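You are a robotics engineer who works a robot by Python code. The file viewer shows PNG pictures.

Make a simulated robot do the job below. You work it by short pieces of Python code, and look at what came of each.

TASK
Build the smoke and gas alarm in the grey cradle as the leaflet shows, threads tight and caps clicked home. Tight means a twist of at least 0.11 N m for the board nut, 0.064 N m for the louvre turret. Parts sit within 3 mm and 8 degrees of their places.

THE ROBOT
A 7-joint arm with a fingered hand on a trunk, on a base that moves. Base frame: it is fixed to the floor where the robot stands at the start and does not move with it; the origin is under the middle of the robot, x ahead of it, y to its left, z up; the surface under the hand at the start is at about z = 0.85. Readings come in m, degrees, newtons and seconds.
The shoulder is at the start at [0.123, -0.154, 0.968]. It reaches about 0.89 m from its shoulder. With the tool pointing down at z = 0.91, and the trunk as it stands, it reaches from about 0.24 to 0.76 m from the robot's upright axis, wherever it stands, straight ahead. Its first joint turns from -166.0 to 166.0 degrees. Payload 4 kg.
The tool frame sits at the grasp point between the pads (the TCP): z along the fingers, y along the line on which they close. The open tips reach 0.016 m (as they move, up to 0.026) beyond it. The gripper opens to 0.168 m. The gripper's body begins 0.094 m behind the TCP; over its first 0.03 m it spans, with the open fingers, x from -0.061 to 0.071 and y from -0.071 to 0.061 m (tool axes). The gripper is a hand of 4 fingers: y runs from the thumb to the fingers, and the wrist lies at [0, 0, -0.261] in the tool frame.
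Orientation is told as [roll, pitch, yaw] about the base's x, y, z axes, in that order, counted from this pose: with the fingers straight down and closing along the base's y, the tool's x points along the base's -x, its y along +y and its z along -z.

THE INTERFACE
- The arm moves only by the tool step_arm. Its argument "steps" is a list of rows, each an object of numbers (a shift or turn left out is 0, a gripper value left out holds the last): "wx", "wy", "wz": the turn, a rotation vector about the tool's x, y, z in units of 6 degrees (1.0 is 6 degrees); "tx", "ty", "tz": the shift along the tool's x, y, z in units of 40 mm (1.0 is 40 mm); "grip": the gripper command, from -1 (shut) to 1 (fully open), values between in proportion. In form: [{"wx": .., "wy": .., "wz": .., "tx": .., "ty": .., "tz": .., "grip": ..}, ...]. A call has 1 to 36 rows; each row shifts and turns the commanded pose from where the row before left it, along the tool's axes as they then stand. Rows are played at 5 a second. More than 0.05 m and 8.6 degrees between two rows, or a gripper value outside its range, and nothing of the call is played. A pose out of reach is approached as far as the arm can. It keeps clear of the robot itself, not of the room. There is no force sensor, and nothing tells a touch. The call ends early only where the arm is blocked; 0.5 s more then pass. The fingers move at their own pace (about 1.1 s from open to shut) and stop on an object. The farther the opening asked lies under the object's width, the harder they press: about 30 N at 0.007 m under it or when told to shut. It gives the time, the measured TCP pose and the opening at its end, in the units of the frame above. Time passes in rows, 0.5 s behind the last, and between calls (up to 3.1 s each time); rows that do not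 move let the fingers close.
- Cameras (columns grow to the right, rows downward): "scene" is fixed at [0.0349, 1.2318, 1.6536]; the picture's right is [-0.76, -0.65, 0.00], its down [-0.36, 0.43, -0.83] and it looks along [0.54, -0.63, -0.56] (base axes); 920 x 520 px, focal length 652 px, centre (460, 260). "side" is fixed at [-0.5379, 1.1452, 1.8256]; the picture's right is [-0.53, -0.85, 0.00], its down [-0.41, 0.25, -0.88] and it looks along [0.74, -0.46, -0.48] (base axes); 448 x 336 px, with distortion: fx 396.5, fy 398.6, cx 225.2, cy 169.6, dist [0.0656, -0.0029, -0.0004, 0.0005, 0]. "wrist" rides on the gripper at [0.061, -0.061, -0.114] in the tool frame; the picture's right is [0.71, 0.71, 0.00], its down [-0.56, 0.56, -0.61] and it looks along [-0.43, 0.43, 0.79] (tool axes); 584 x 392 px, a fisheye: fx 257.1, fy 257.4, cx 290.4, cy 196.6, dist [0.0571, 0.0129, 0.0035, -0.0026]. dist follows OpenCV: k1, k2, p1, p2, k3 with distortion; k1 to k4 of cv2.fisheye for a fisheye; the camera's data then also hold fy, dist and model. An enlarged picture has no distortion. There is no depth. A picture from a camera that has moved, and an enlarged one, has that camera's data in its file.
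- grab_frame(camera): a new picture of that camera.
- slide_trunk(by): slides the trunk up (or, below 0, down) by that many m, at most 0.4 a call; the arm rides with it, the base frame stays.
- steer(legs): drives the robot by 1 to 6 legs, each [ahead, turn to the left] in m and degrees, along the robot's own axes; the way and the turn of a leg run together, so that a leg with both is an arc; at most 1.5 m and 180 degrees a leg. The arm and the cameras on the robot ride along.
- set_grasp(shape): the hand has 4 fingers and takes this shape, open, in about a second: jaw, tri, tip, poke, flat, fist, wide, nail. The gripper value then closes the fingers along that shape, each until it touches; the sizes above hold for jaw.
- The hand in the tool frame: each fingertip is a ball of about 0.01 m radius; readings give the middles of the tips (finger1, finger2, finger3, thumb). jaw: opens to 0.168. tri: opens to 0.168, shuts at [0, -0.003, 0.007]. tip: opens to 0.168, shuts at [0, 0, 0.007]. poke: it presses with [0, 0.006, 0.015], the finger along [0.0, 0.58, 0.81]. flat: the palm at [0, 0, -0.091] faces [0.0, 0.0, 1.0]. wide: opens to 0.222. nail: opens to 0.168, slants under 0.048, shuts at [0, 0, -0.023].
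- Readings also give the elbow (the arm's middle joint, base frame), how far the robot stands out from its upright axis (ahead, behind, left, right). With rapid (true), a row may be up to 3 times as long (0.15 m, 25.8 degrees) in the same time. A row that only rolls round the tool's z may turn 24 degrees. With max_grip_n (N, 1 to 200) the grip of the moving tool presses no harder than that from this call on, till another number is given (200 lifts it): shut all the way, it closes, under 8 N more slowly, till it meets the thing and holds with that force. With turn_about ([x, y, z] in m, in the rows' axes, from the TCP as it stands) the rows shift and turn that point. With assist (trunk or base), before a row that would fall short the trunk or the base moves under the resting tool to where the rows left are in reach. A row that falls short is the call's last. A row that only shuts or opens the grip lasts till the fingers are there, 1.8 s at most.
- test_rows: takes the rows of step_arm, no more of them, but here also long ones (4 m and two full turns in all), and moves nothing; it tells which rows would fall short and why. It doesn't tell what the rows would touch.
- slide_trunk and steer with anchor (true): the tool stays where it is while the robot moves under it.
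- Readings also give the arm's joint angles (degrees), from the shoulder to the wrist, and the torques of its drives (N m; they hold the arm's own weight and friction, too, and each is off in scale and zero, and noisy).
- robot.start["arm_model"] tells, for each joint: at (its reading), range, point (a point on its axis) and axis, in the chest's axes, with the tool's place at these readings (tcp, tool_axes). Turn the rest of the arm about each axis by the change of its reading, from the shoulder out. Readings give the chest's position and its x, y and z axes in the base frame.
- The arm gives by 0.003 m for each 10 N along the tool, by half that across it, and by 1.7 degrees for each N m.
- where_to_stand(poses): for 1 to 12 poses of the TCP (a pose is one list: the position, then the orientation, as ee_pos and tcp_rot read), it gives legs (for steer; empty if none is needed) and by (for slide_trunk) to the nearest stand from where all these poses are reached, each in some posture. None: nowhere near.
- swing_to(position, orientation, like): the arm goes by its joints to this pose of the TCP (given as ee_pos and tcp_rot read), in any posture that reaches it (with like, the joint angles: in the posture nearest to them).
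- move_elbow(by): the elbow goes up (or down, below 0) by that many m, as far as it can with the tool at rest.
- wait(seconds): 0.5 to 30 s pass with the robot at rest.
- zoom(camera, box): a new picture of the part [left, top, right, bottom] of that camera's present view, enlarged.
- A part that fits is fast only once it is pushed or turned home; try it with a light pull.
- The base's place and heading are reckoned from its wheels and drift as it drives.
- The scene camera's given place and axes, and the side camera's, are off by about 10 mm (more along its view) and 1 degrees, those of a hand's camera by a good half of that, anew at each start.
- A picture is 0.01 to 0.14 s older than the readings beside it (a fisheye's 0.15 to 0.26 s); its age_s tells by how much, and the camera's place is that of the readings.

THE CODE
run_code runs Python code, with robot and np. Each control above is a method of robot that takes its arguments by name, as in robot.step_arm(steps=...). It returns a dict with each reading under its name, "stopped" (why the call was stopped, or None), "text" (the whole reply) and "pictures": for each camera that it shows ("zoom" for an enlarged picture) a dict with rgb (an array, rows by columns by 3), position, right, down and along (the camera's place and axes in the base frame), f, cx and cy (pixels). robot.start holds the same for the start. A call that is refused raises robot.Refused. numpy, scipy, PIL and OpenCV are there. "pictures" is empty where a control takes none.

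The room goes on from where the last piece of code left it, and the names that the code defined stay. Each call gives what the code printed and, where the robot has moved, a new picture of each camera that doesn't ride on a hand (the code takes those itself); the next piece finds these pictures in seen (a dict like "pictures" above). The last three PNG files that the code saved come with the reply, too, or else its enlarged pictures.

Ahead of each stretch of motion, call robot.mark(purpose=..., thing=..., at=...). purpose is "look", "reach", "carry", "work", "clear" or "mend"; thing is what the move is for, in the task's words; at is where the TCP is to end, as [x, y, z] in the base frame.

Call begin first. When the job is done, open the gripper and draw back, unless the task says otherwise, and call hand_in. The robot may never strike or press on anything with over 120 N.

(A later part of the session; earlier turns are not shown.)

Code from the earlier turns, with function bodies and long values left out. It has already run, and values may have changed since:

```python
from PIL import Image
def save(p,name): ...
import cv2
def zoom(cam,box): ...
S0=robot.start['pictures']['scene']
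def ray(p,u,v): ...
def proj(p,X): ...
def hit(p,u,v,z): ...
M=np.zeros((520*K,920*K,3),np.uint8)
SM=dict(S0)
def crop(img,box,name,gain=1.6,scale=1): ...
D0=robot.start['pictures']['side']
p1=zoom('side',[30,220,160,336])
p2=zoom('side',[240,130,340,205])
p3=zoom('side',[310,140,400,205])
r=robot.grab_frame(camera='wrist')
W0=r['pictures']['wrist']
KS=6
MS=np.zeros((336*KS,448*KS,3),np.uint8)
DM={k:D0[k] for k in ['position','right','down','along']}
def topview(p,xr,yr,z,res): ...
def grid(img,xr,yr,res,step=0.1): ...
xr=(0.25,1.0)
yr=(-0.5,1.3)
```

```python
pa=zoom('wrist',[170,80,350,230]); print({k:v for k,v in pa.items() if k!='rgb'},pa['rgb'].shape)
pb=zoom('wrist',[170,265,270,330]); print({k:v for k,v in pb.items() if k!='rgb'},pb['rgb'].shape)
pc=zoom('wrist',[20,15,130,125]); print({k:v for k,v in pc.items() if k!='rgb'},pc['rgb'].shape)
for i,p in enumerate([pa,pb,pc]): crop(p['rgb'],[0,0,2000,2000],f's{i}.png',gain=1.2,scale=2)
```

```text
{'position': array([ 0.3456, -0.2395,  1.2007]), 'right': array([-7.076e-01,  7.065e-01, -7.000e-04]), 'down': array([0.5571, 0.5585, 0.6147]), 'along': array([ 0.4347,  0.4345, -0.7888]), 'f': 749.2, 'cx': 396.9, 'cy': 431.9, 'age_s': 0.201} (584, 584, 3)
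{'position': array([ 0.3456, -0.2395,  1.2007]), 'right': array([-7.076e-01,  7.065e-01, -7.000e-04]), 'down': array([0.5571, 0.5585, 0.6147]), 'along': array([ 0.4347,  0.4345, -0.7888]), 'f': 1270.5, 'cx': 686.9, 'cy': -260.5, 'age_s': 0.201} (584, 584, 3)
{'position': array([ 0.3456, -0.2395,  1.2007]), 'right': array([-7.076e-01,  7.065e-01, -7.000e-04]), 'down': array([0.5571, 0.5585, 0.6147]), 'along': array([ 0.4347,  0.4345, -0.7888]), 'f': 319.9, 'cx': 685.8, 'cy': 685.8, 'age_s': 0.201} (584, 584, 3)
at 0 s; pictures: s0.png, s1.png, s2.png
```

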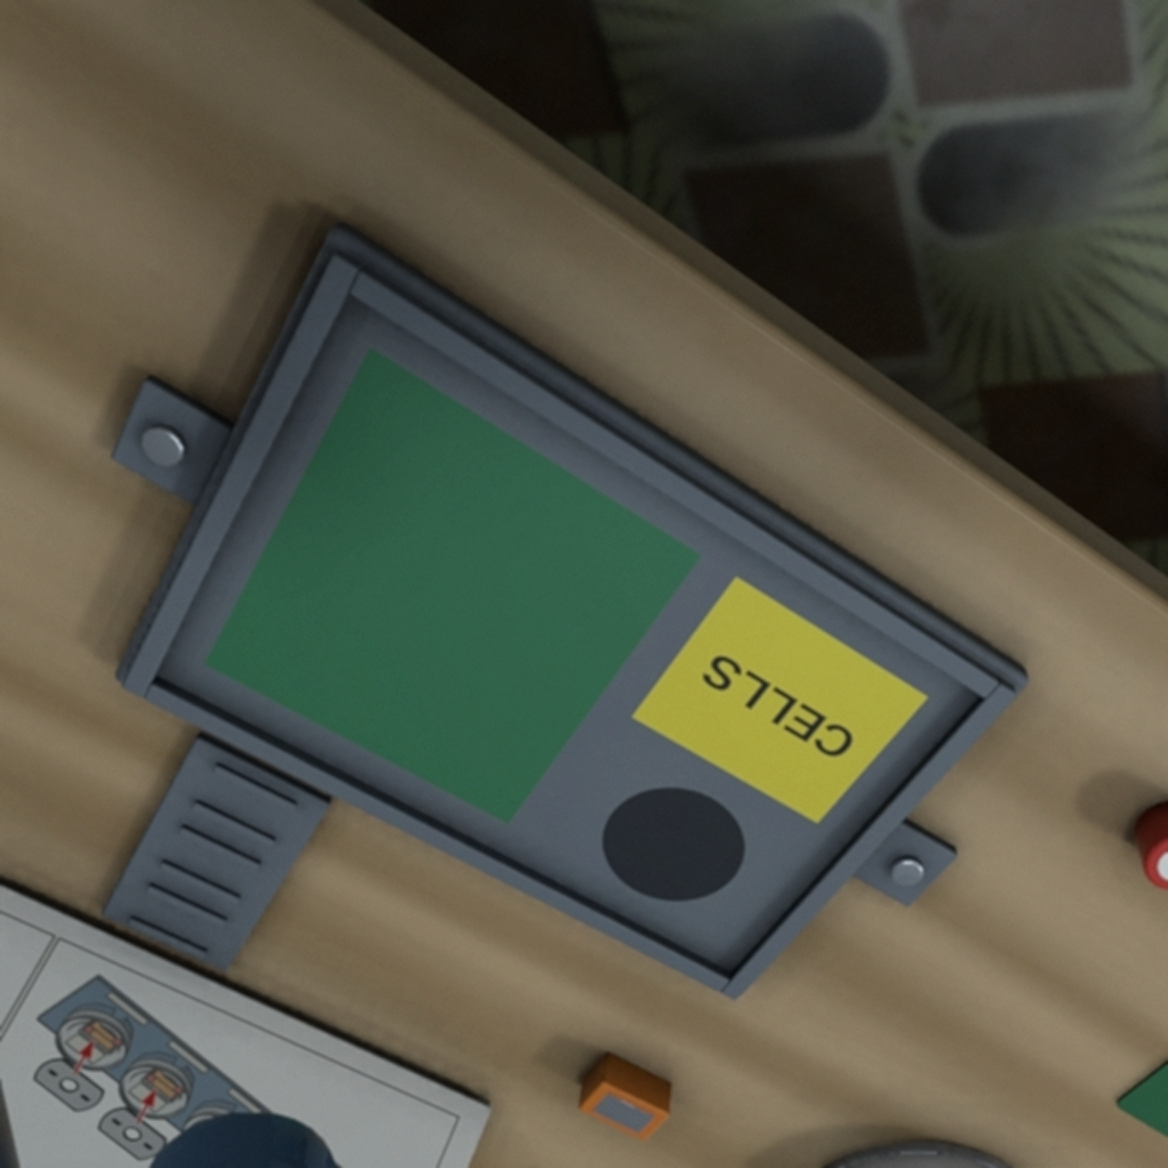

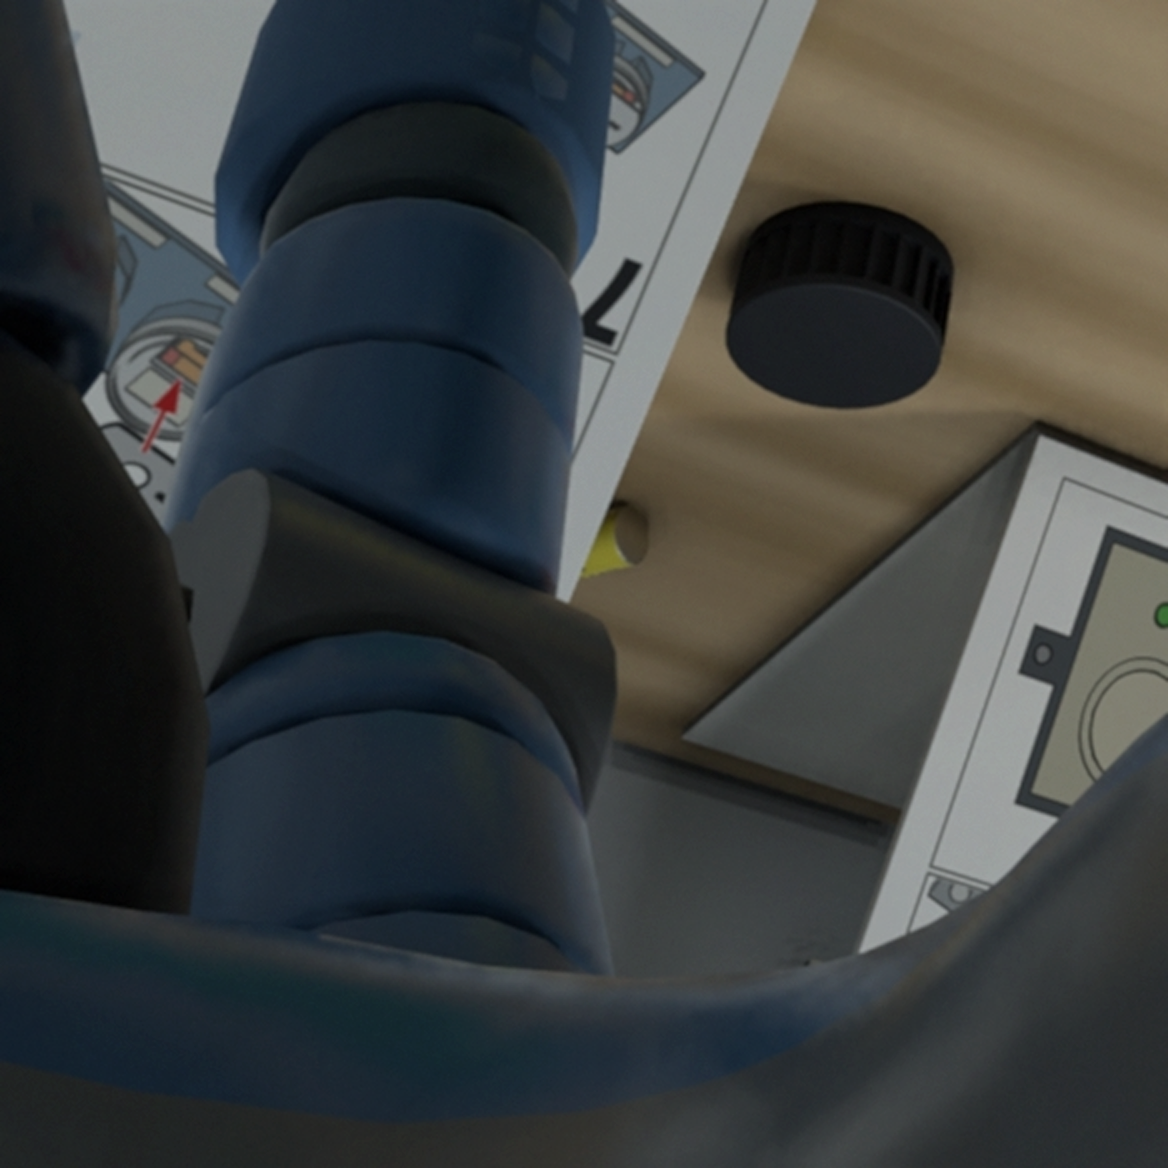

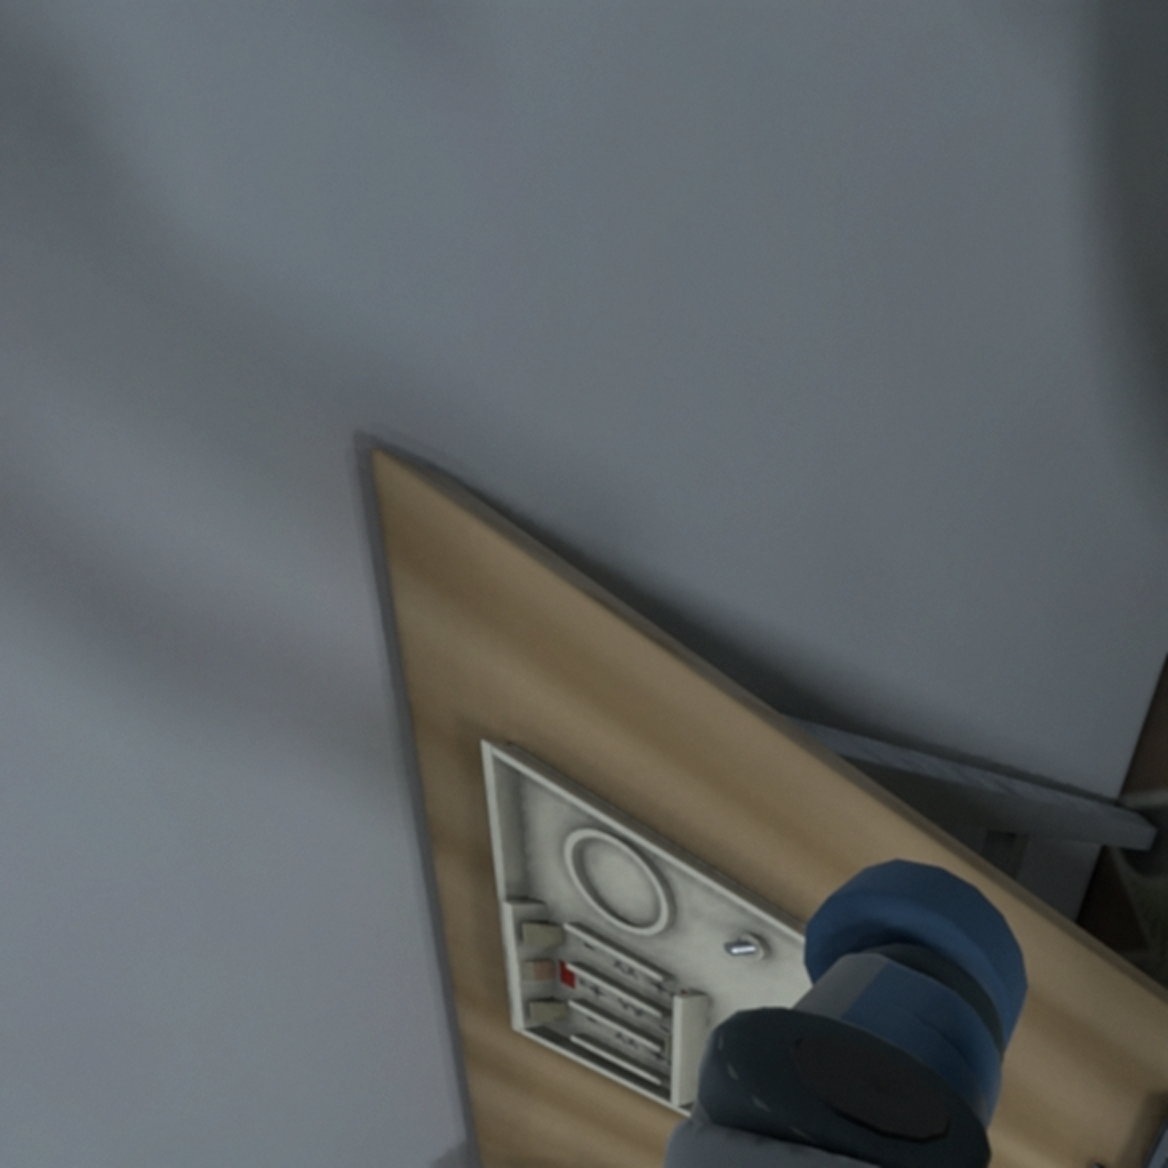

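```python
from scipy.spatial.transform import Rotation as Rot
from scipy.optimize import least_squares
R0=np.diag([-1.,1.,-1.])
def Rof(rpy): return Rot.from_euler('xyz',rpy,degrees=True).as_matrix()@R0
def show(p,box,name,scale=1,gain=1.5,step=50,marks=None):
    img=p['rgb'] if isinstance(p,dict) else p
    x0,y0,x1,y1=[int(b) for b in box]; x0=max(x0,0);y0=max(y0,0)
    c=img[y0:y1,x0:x1]
    c=cv2.resize(c,None,fx=scale,fy=scale,interpolation=cv2.INTER_CUBIC)
    c=np.clip(c.astype(float)*gain,0,255).astype(np.uint8).copy()
    if step:
      for x in range((x0//step+1)*step,x1,step):
        u=int((x-x0)*scale); cv2.line(c,(u,0),(u,8),(0,255,255),1); cv2.putText(c,str(x),(u-15,20),0,0.4,(255,255,0),1)
      for y in range((y0//step+1)*step,y1,step):
        v=int((y-y0)*scale); cv2.line(c,(0,v),(8,v),(0,255,255),1); cv2.putText(c,str(y),(10,v+4),0,0.4,(255,255,0),1)
    if marks is not None:
        for m in marks:
            u=(m[0]-x0+.5)*scale-.5;v=(m[1]-y0+.5)*scale-.5
            cv2.drawMarker(c,(int(round(u)),int(round(v))),(255,0,255),cv2.MARKER_CROSS,9,1)
    if name: Image.fromarray(c).save(name)
    return c
st=robot.start
tips=np.array(st['ee_pos'])+np.array(st['fingertips'])@Rof(st['tcp_rot']).T
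pf=zoom('scene',[680,75,833.4,161.6]); pg=zoom('side',[335,120,409.7,176])
show(pf,[0,0,920,520],'a.png',scale=2,marks=proj(pf,tips))
show(pg,[0,0,448,336],'b.png',scale=3,marks=proj(pg,tips))
print(proj(pf,tips),proj(pg,tips))
pr=zoom('side',[330,30,448,336]); show(pr,[0,0,448,336],'c.png',scale=3)
```

```text
[[696.30909305 459.35215268]
 [329.76753869 471.88073249]
 [178.43865069 322.24304378]
 [516.81515581 312.79017025]] [[353.02254362 249.97367469]
 [149.31831593 229.43581204]
 [138.47403141 148.95001843]
 [327.63960385 167.42018494]]
at 0 s; pictures: a.png, b.png, c.png
```

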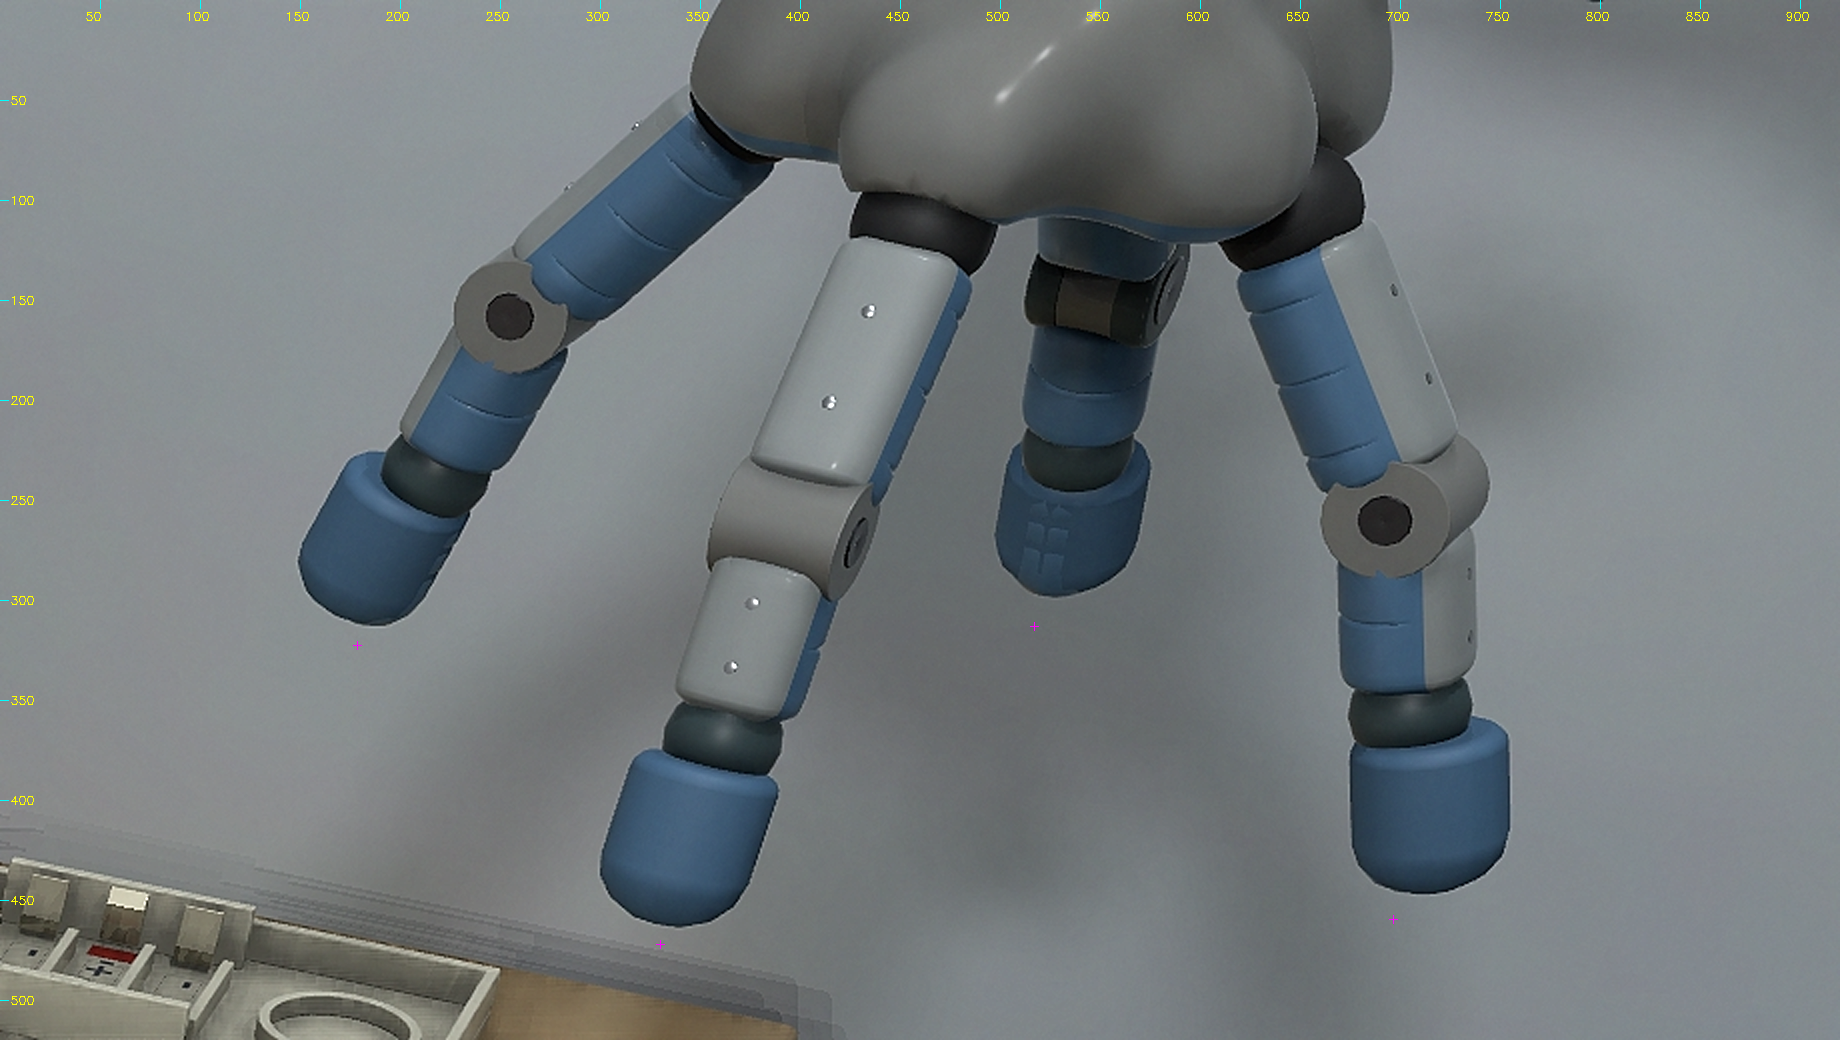

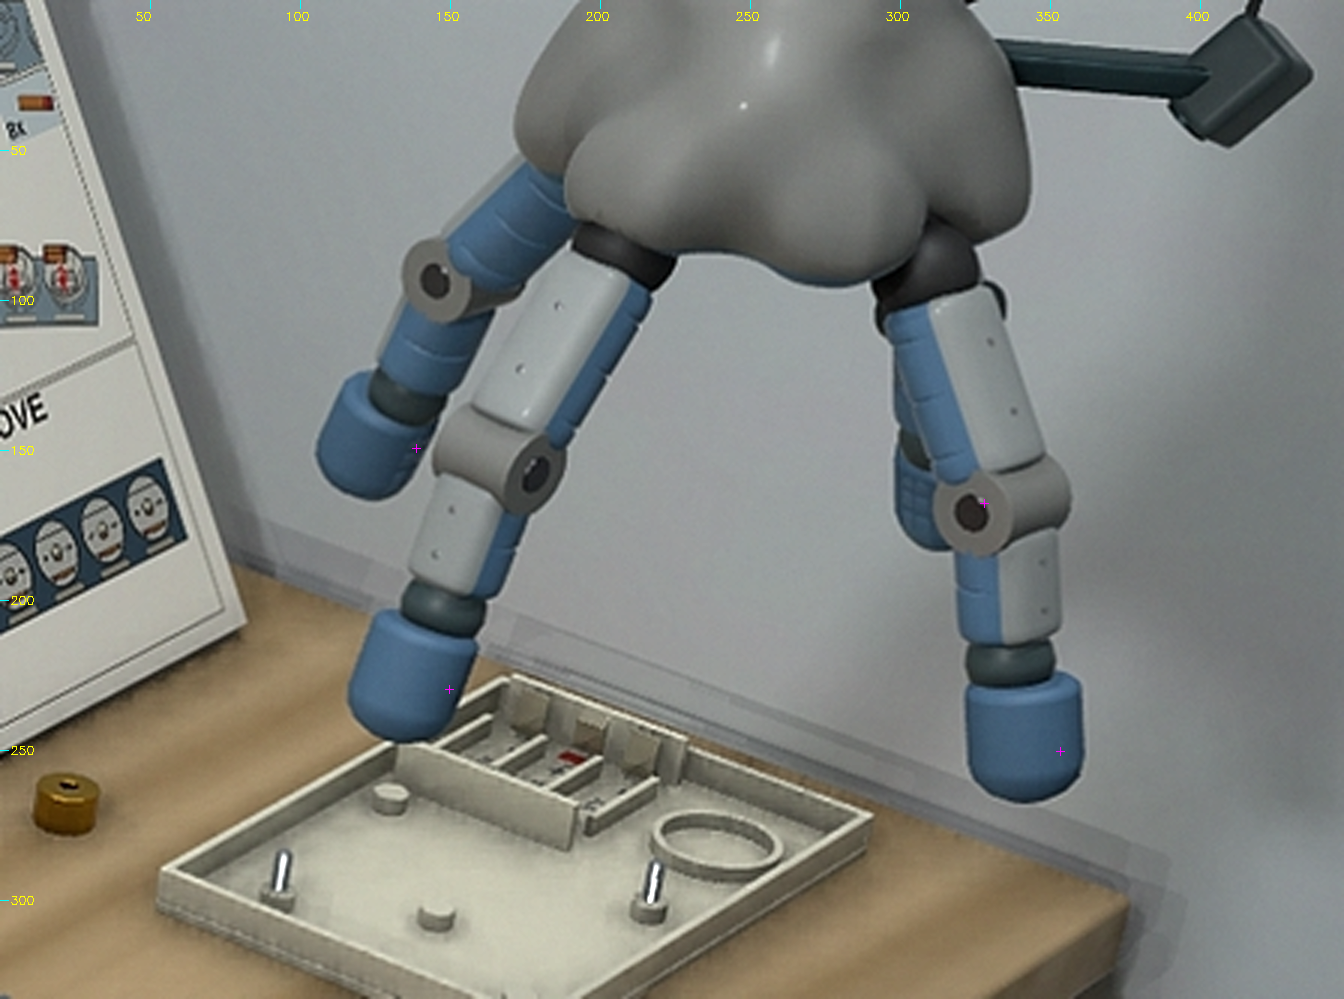

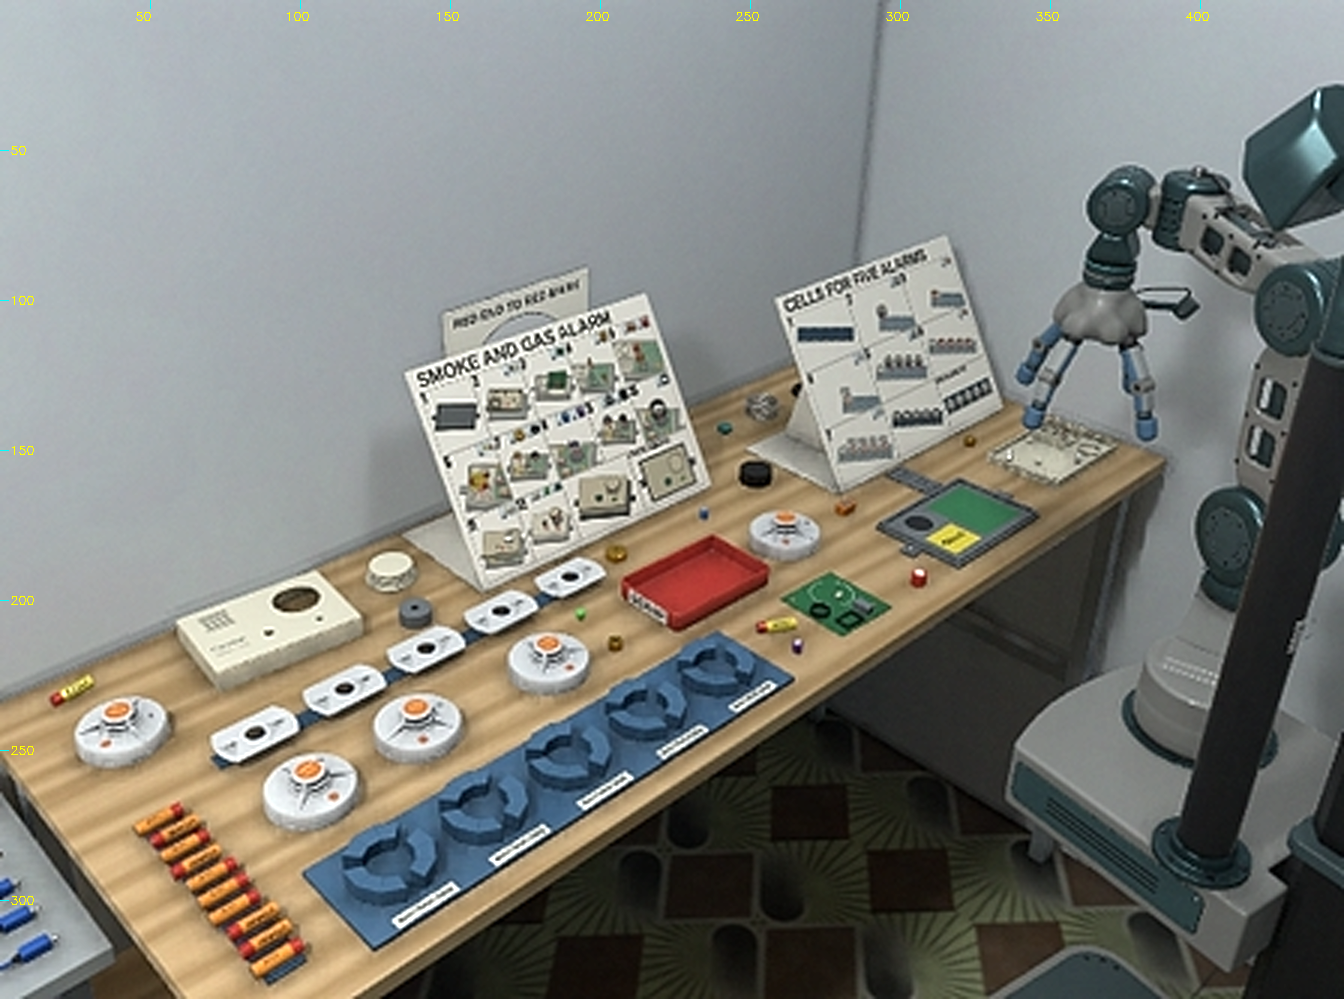

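```python
def camR(p): 
    R=np.stack([p['right'],p['down'],p['along']],1).astype(float)
    U,_,Vt=np.linalg.svd(R); return U@Vt
CAL=dict(scene=np.zeros(6),side=np.zeros(6),wrist=np.zeros(6))
STAND={0:np.zeros(3)}; cur_stand=0
def T_stand(s):
    c,sn=np.cos(s[2]),np.sin(s[2]); return np.array([[c,-sn,0],[sn,c,0],[0,0,1.]]),np.array([s[0],s[1],0.])
def truepose(p,cal=None,stands=None):
    cal=cal or CAL; stands=stands or STAND
    c=cal[p['cam']]; R=p['R0']; o=np.array(p['position'],float)
    o=o+R@c[:3]; R=R@Rot.from_rotvec(c[3:]).as_matrix()
    if p['cam']=='wrist':
        Rs,ts=T_stand(stands[p['stand']]); o=Rs@o+ts; R=Rs@R
    return o,R
def tag(p,cam):
    p['cam']=cam; p['R0']=camR(p); p['stand']=cur_stand; return p
def zoom(cam,box):
    r=robot.zoom(camera=cam,box=[float(b) for b in box]); return tag(r['pictures']['zoom'],cam)
def grab(cam):
    return tag(robot.grab_frame(camera=cam)['pictures'][cam],cam)
def projc(p,Xc):
    x=Xc[...,0]/Xc[...,2]; y=Xc[...,1]/Xc[...,2]
    if p.get('model')=='fisheye':
        rr=np.hypot(Xc[...,0],Xc[...,1])+1e-12; th=np.arctan2(rr,Xc[...,2]); k=p['dist']
        td=th*(1+k[0]*th**2+k[1]*th**4+k[2]*th**6+k[3]*th**8); x=Xc[...,0]/rr*td; y=Xc[...,1]/rr*td
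    elif p.get('model')=='radial':
        k=p['dist']; r2=x*x+y*y; g=1+k[0]*r2+k[1]*r2*r2
        x,y=x*g+2*k[2]*x*y+k[3]*(r2+2*x*x),y*g+k[2]*(r2+2*y*y)+2*k[3]*x*y
    return np.stack([p['cx']+p['f']*x-.5,p['cy']+p.get('fy',p['f'])*y-.5],-1)
def proj(p,X,cal=None,stands=None):
    o,R=truepose(p,cal,stands); return projc(p,(np.asarray(X,float)-o)@R)
def rayc(p,u,v):
    x=(u+.5-p['cx'])/p['f']; y=(v+.5-p['cy'])/p.get('fy',p['f'])
    if p.get('model')=='fisheye':
        td=np.hypot(x,y)+1e-12; th=td; k=p['dist']
        for _ in range(20): th=td/(1+k[0]*th**2+k[1]*th**4+k[2]*th**6+k[3]*th**8)
        return np.array([x/td*np.sin(th),y/td*np.sin(th),np.cos(th)])
    d=np.array([x,y,1.]); return d/np.linalg.norm(d)
def ray(p,u,v):
    o,R=truepose(p); return o,R@rayc(p,u,v)
def hit(p,u,v,z):
    o,d=ray(p,u,v); return o+d*(z-o[2])/d[2]
def tri(obs):
    A=np.zeros((3,3));b=np.zeros(3)
    for p,uv in obs:
        o,d=ray(p,*uv); w=(1 if p['cam']=='wrist' else 0.3)**2; P=(np.eye(3)-np.outer(d,d))*w; A+=P;b+=P@o
    X=np.linalg.solve(A,b)
    return X,[round(1000*np.linalg.norm(np.cross(X-ray(p,*uv)[0],ray(p,*uv)[1])),2) for p,uv in obs]
for p_,c_ in [(S0,'scene'),(SM,'scene'),(pf,'scene'),(D0,'side'),(DM,'side'),(pg,'side'),(W0,'wrist'),(pa,'wrist'),(pb,'wrist'),(pc,'wrist')]: tag(p_,c_)
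def zoomat(cam,X,half):
    base={'scene':S0,'side':D0}.get(cam) or grab('wrist')
    X=np.asarray(X,float); uv=proj(base,X); o,_=truepose(base)
    h=half/np.linalg.norm(X-o)*base['f']*1.1
    H,W=base['rgb'].shape[:2]
    if cam=='wrist': hw=hh=max(h,32)
    else: hh=max(h,H/12); hw=hh*W/H
    u=np.clip(uv[0],hw,W-hw); v=np.clip(uv[1],hh,H-hh)
    return zoom(cam,[u-hw,v-hh,u+hw,v+hh])
def flood(p,seed,tol=14,blur=1.0):
    img=cv2.GaussianBlur(p['rgb'],(0,0),blur); lab=cv2.cvtColor(img,cv2.COLOR_RGB2LAB).astype(float)
    u,v=int(round(seed[0])),int(round(seed[1])); c=np.median(lab[v-1:v+2,u-1:u+2].reshape(-1,3),0)
    d=np.linalg.norm((lab-c)*[0.5,1,1],axis=2)
    n,l=cv2.connectedComponents((d<tol).astype(np.uint8)); m=(l==l[v,u]).astype(np.uint8)
    cs,_=cv2.findContours(m,cv2.RETR_EXTERNAL,cv2.CHAIN_APPROX_NONE); return max(cs,key=len)[:,0].astype(np.float32)
def blob(p,seed,tol=14):
    c=flood(p,seed,tol); e=cv2.fitEllipse(cv2.convexHull(c)) if len(cv2.convexHull(c))>6 else cv2.fitEllipse(c); return np.array(e[0]),e[1]
def quad(p,seed,tol=14):
    c=flood(p,seed,tol); h=cv2.convexHull(c)
    for eps in np.arange(2,40,1.):
        a=cv2.approxPolyDP(h,eps,True)[:,0]
        if len(a)<=4: break
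    Ls=[]
    for i in range(4):
        A,B=a[i],a[(i+1)%4]; d=(B-A)/np.linalg.norm(B-A); n=np.array([-d[1],d[0]]); t=(c-A)@d/np.linalg.norm(B-A)
        q=c[(abs((c-A)@n)<5)&(t>.1)&(t<.9)]; vx,vy,x,y=cv2.fitLine(q,cv2.DIST_HUBER,0,.01,.01).ravel(); Ls.append(np.cross([x,y,1],[x+vx,y+vy,1]))
    P=np.array([np.cross(Ls[i-1],Ls[i]) for i in range(4)]); return P[:,:2]/P[:,2:]
OBS=[]  # (name,view,uv,sigma_px)
def addquad(p,name,seed,tol):
    q=quad(p,seed,tol); X=np.array([hit(p,*u,0.855) for u in q]); c=X.mean(0)
    for u,x in zip(q,X):
        OBS.append((name+('F' if x[0]>c[0] else 'N')+('L' if x[1]>c[1] else 'R'),p,u,0.7))
    return q
ps=zoom('scene',[600,170,753.4,256.7]); pd=zoom('side',[300,160,374.7,216])
show(ps,[0,0,920,520],'a.png',scale=1.5); show(pd,[0,0,448,336],'b.png',scale=3)
show(DM,[200,600,2400,1900],'c.png',scale=0.9,step=100)
```

```text
at 0 s; pictures: a.png, b.png, c.png
```

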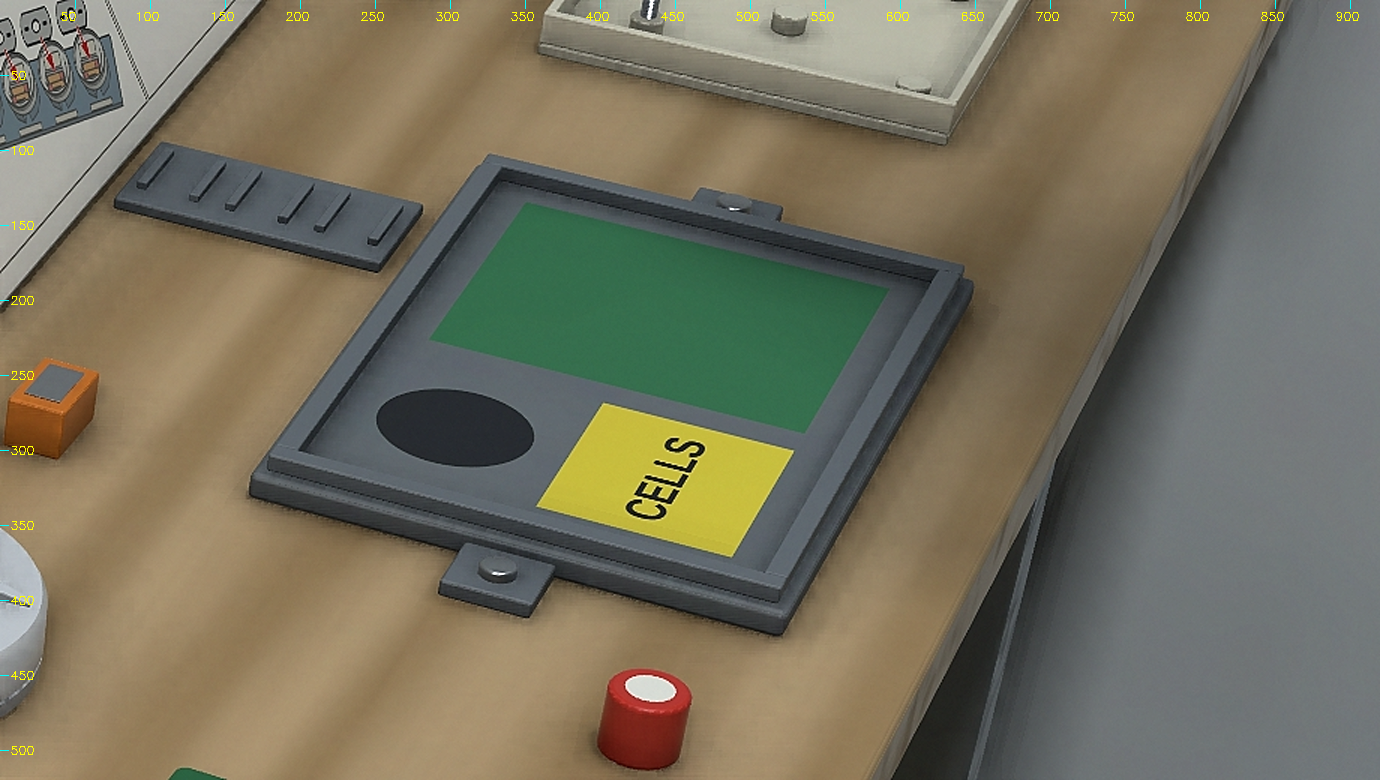

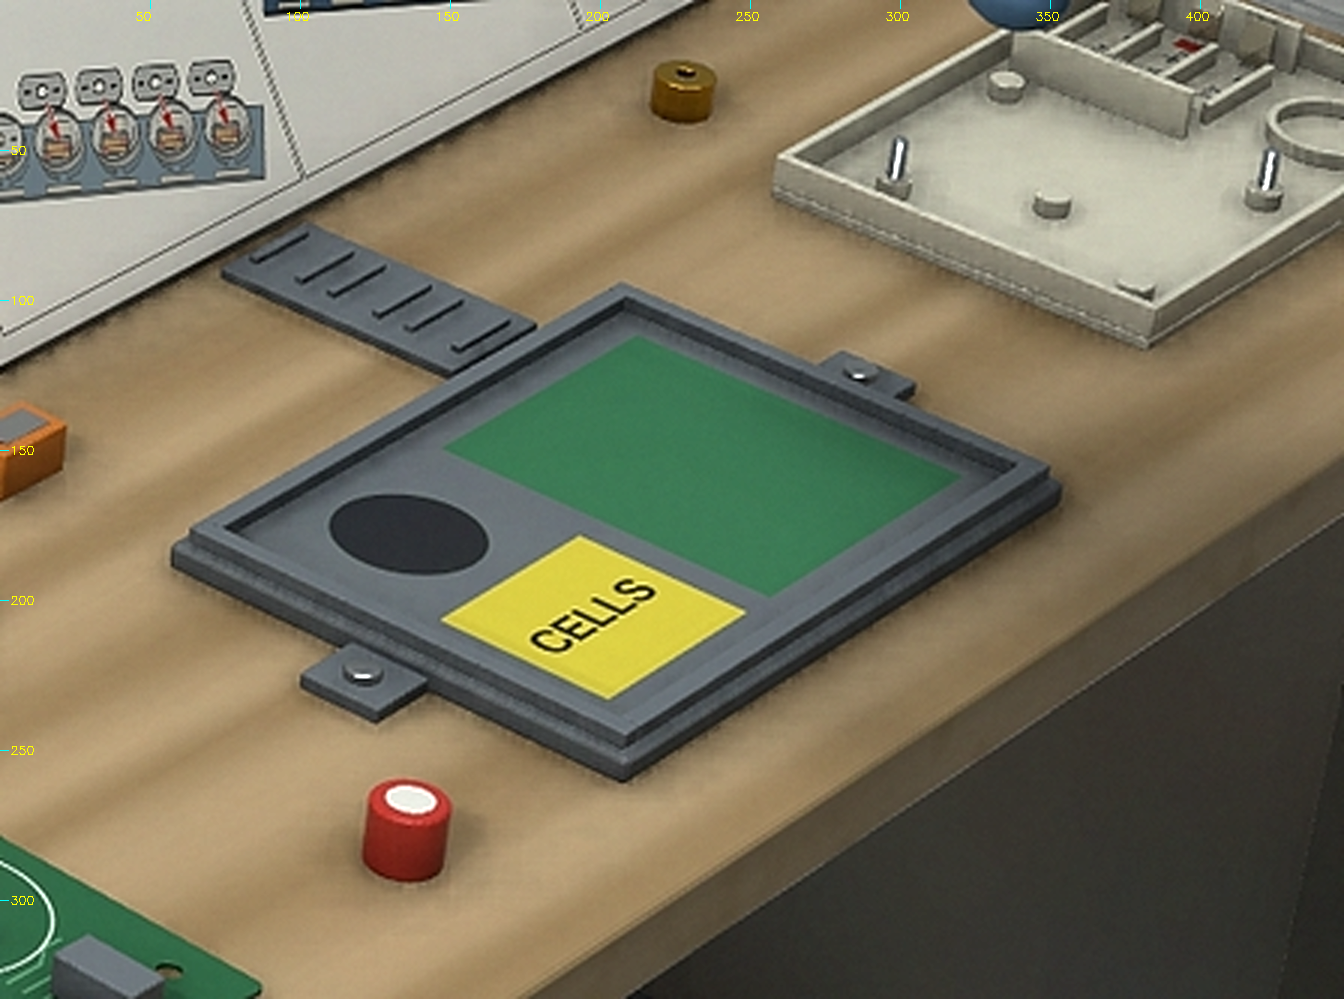

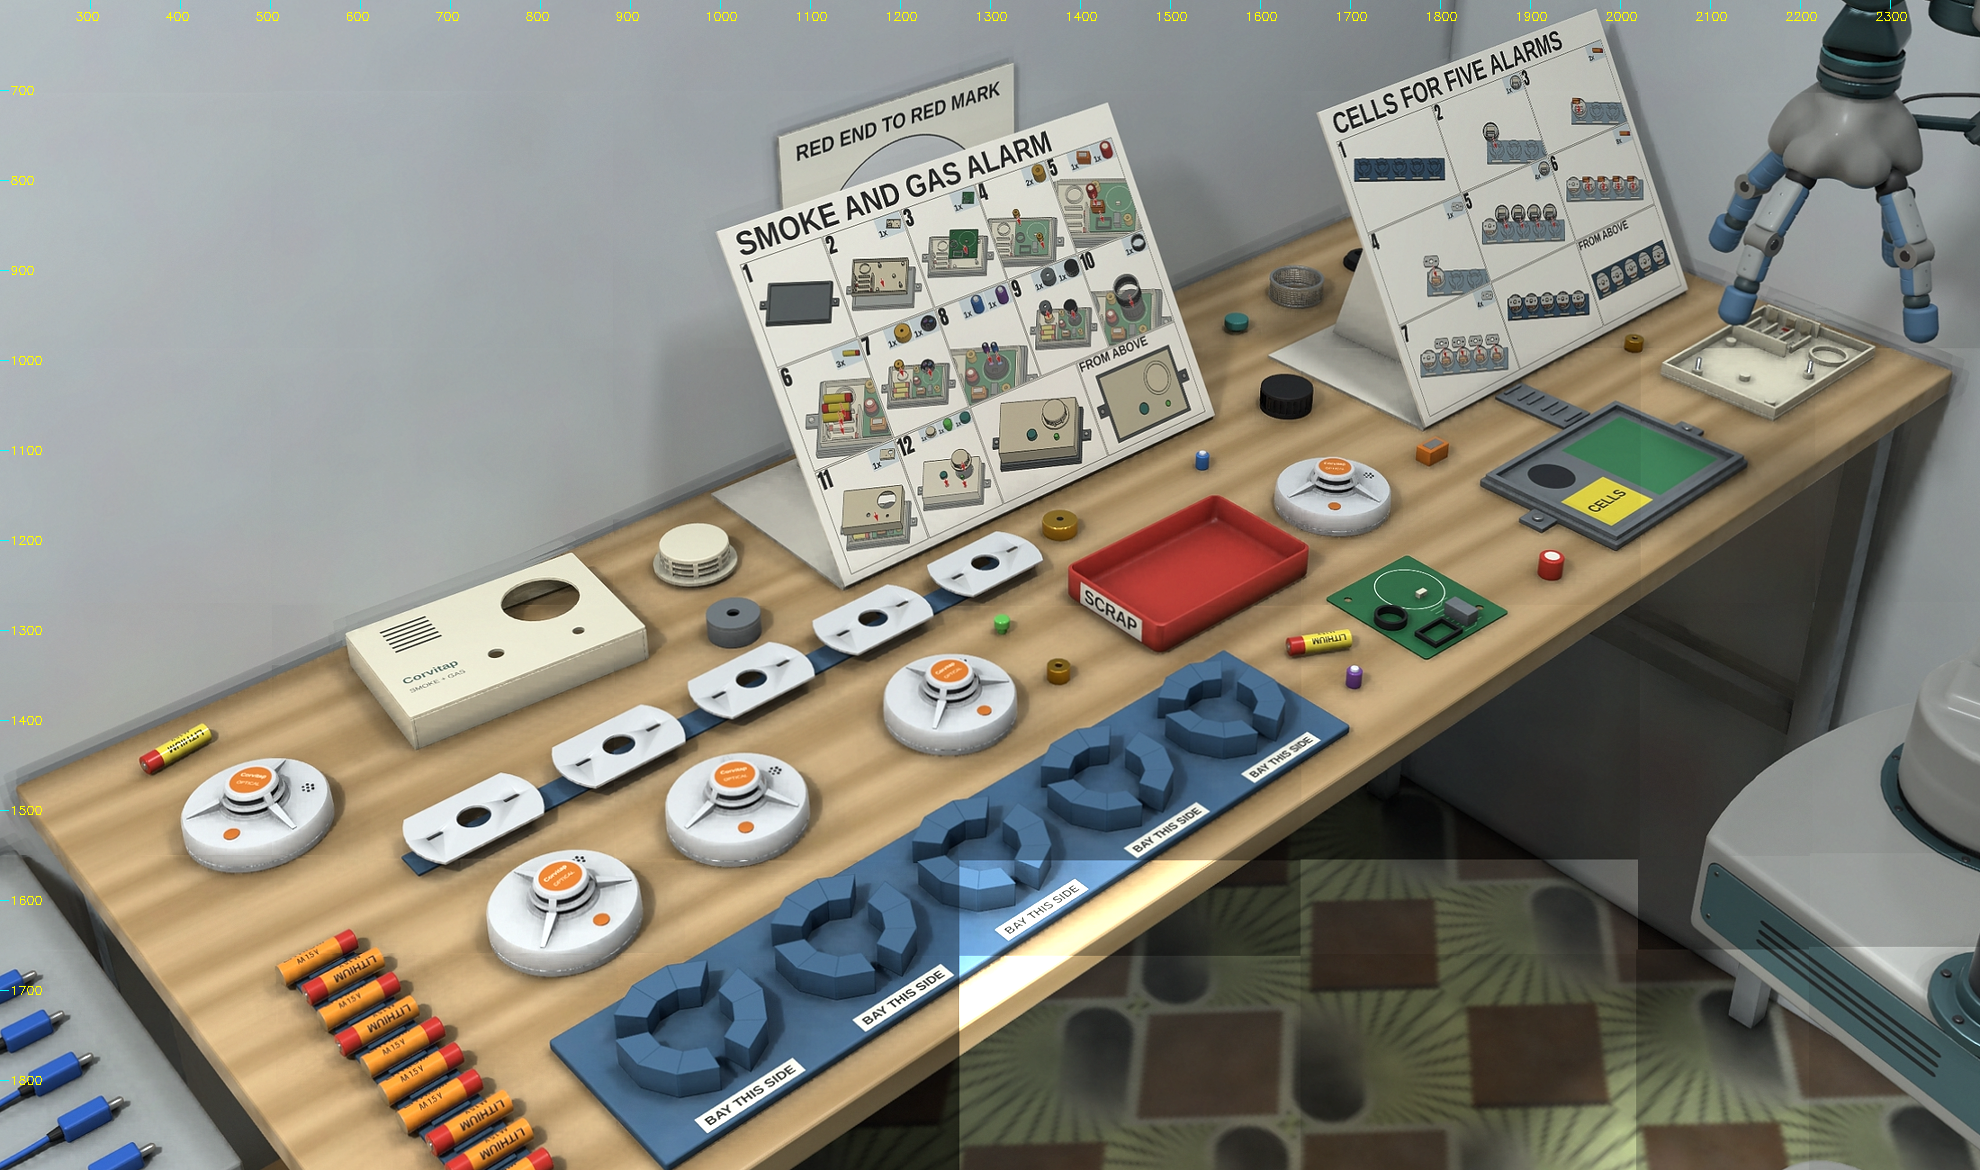

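```python
OBS=[]
addquad(ps,'g',(440,210),18); addquad(ps,'y',(410,290),30)
addquad(pd,'g',(235,155),18); addquad(pd,'y',(190,190),30)
addquad(pa,'g',(220,290),14); addquad(pa,'y',(370,310),28)
def addblob(p,name,seed,tol=16,s=0.7):
    c,ax=blob(p,seed,tol); OBS.append((name,p,c,s)); print(name,p['cam'],c.round(1),np.round(ax,1)); return c
addblob(ps,'k',(303,285),12); addblob(pd,'k',(136,178),12); addblob(pa,'k',(337,422),9)
addblob(ps,'red',(433,459),25); addblob(pd,'red',(137,266),25)
for n,s,d in [('A1',(1323,2874),(456.7,1525.6)),('A2',(2462,2870),(867.8,1621)),('A3',(447.5*6,422*6),(1028.9,1518.9)),('A4',(3076,2087),(1293.3,1388.9)),('A5',(3534,1449),(1682.2,1162.2))]:
    addblob(SM,n,s,22); addblob(DM,n,d,22)
addblob(SM,'pz',(2956,1585),12); addblob(DM,'pz',(1377.8,1176.7),10,1.0)
pe=zoom('wrist',[290,165,420,290]); show(pe,[0,0,584,584],'a.png',scale=2,gain=1.2)
show(SM,[2050,250,3950,1900],'b.png',step=100)
```

```text
k scene [303.  284.9] [ 50.3 105.6]
k side [135.8 177.7] [25.9 52.8]
k wrist [336.2 421.8] [55.1 69.8]
red scene [433.3 458.6] [16.9 33.4]
red side [136.5 266. ] [ 8.5 15.6]
A1 scene [1322.9 2875.1] [34.  47.9]
A1 side [ 457.  1526.2] [10.3 17.1]
A2 scene [2462.3 2870.2] [37.1 43. ]
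A2 side [ 867.9 1621.1] [12. 17.]
A3 scene [2686.4 2522.1] [31.  39.5]
A3 side [1028.3 1518.6] [11.1 15.7]
A4 scene [3075.7 2087.6] [24.  34.5]
A4 side [1293.1 1388.7] [ 9.3 14.4]
A5 scene [3534.2 1449. ] [16.3 28.1]
A5 side [1682.3 1161.7] [ 7.4 12.1]
pz scene [2955.5 1585.5] [ 7.9 14.1]
pz side [1377.5 1176. ] [2.3 7. ]
at 0 s; pictures: a.png, b.png
```

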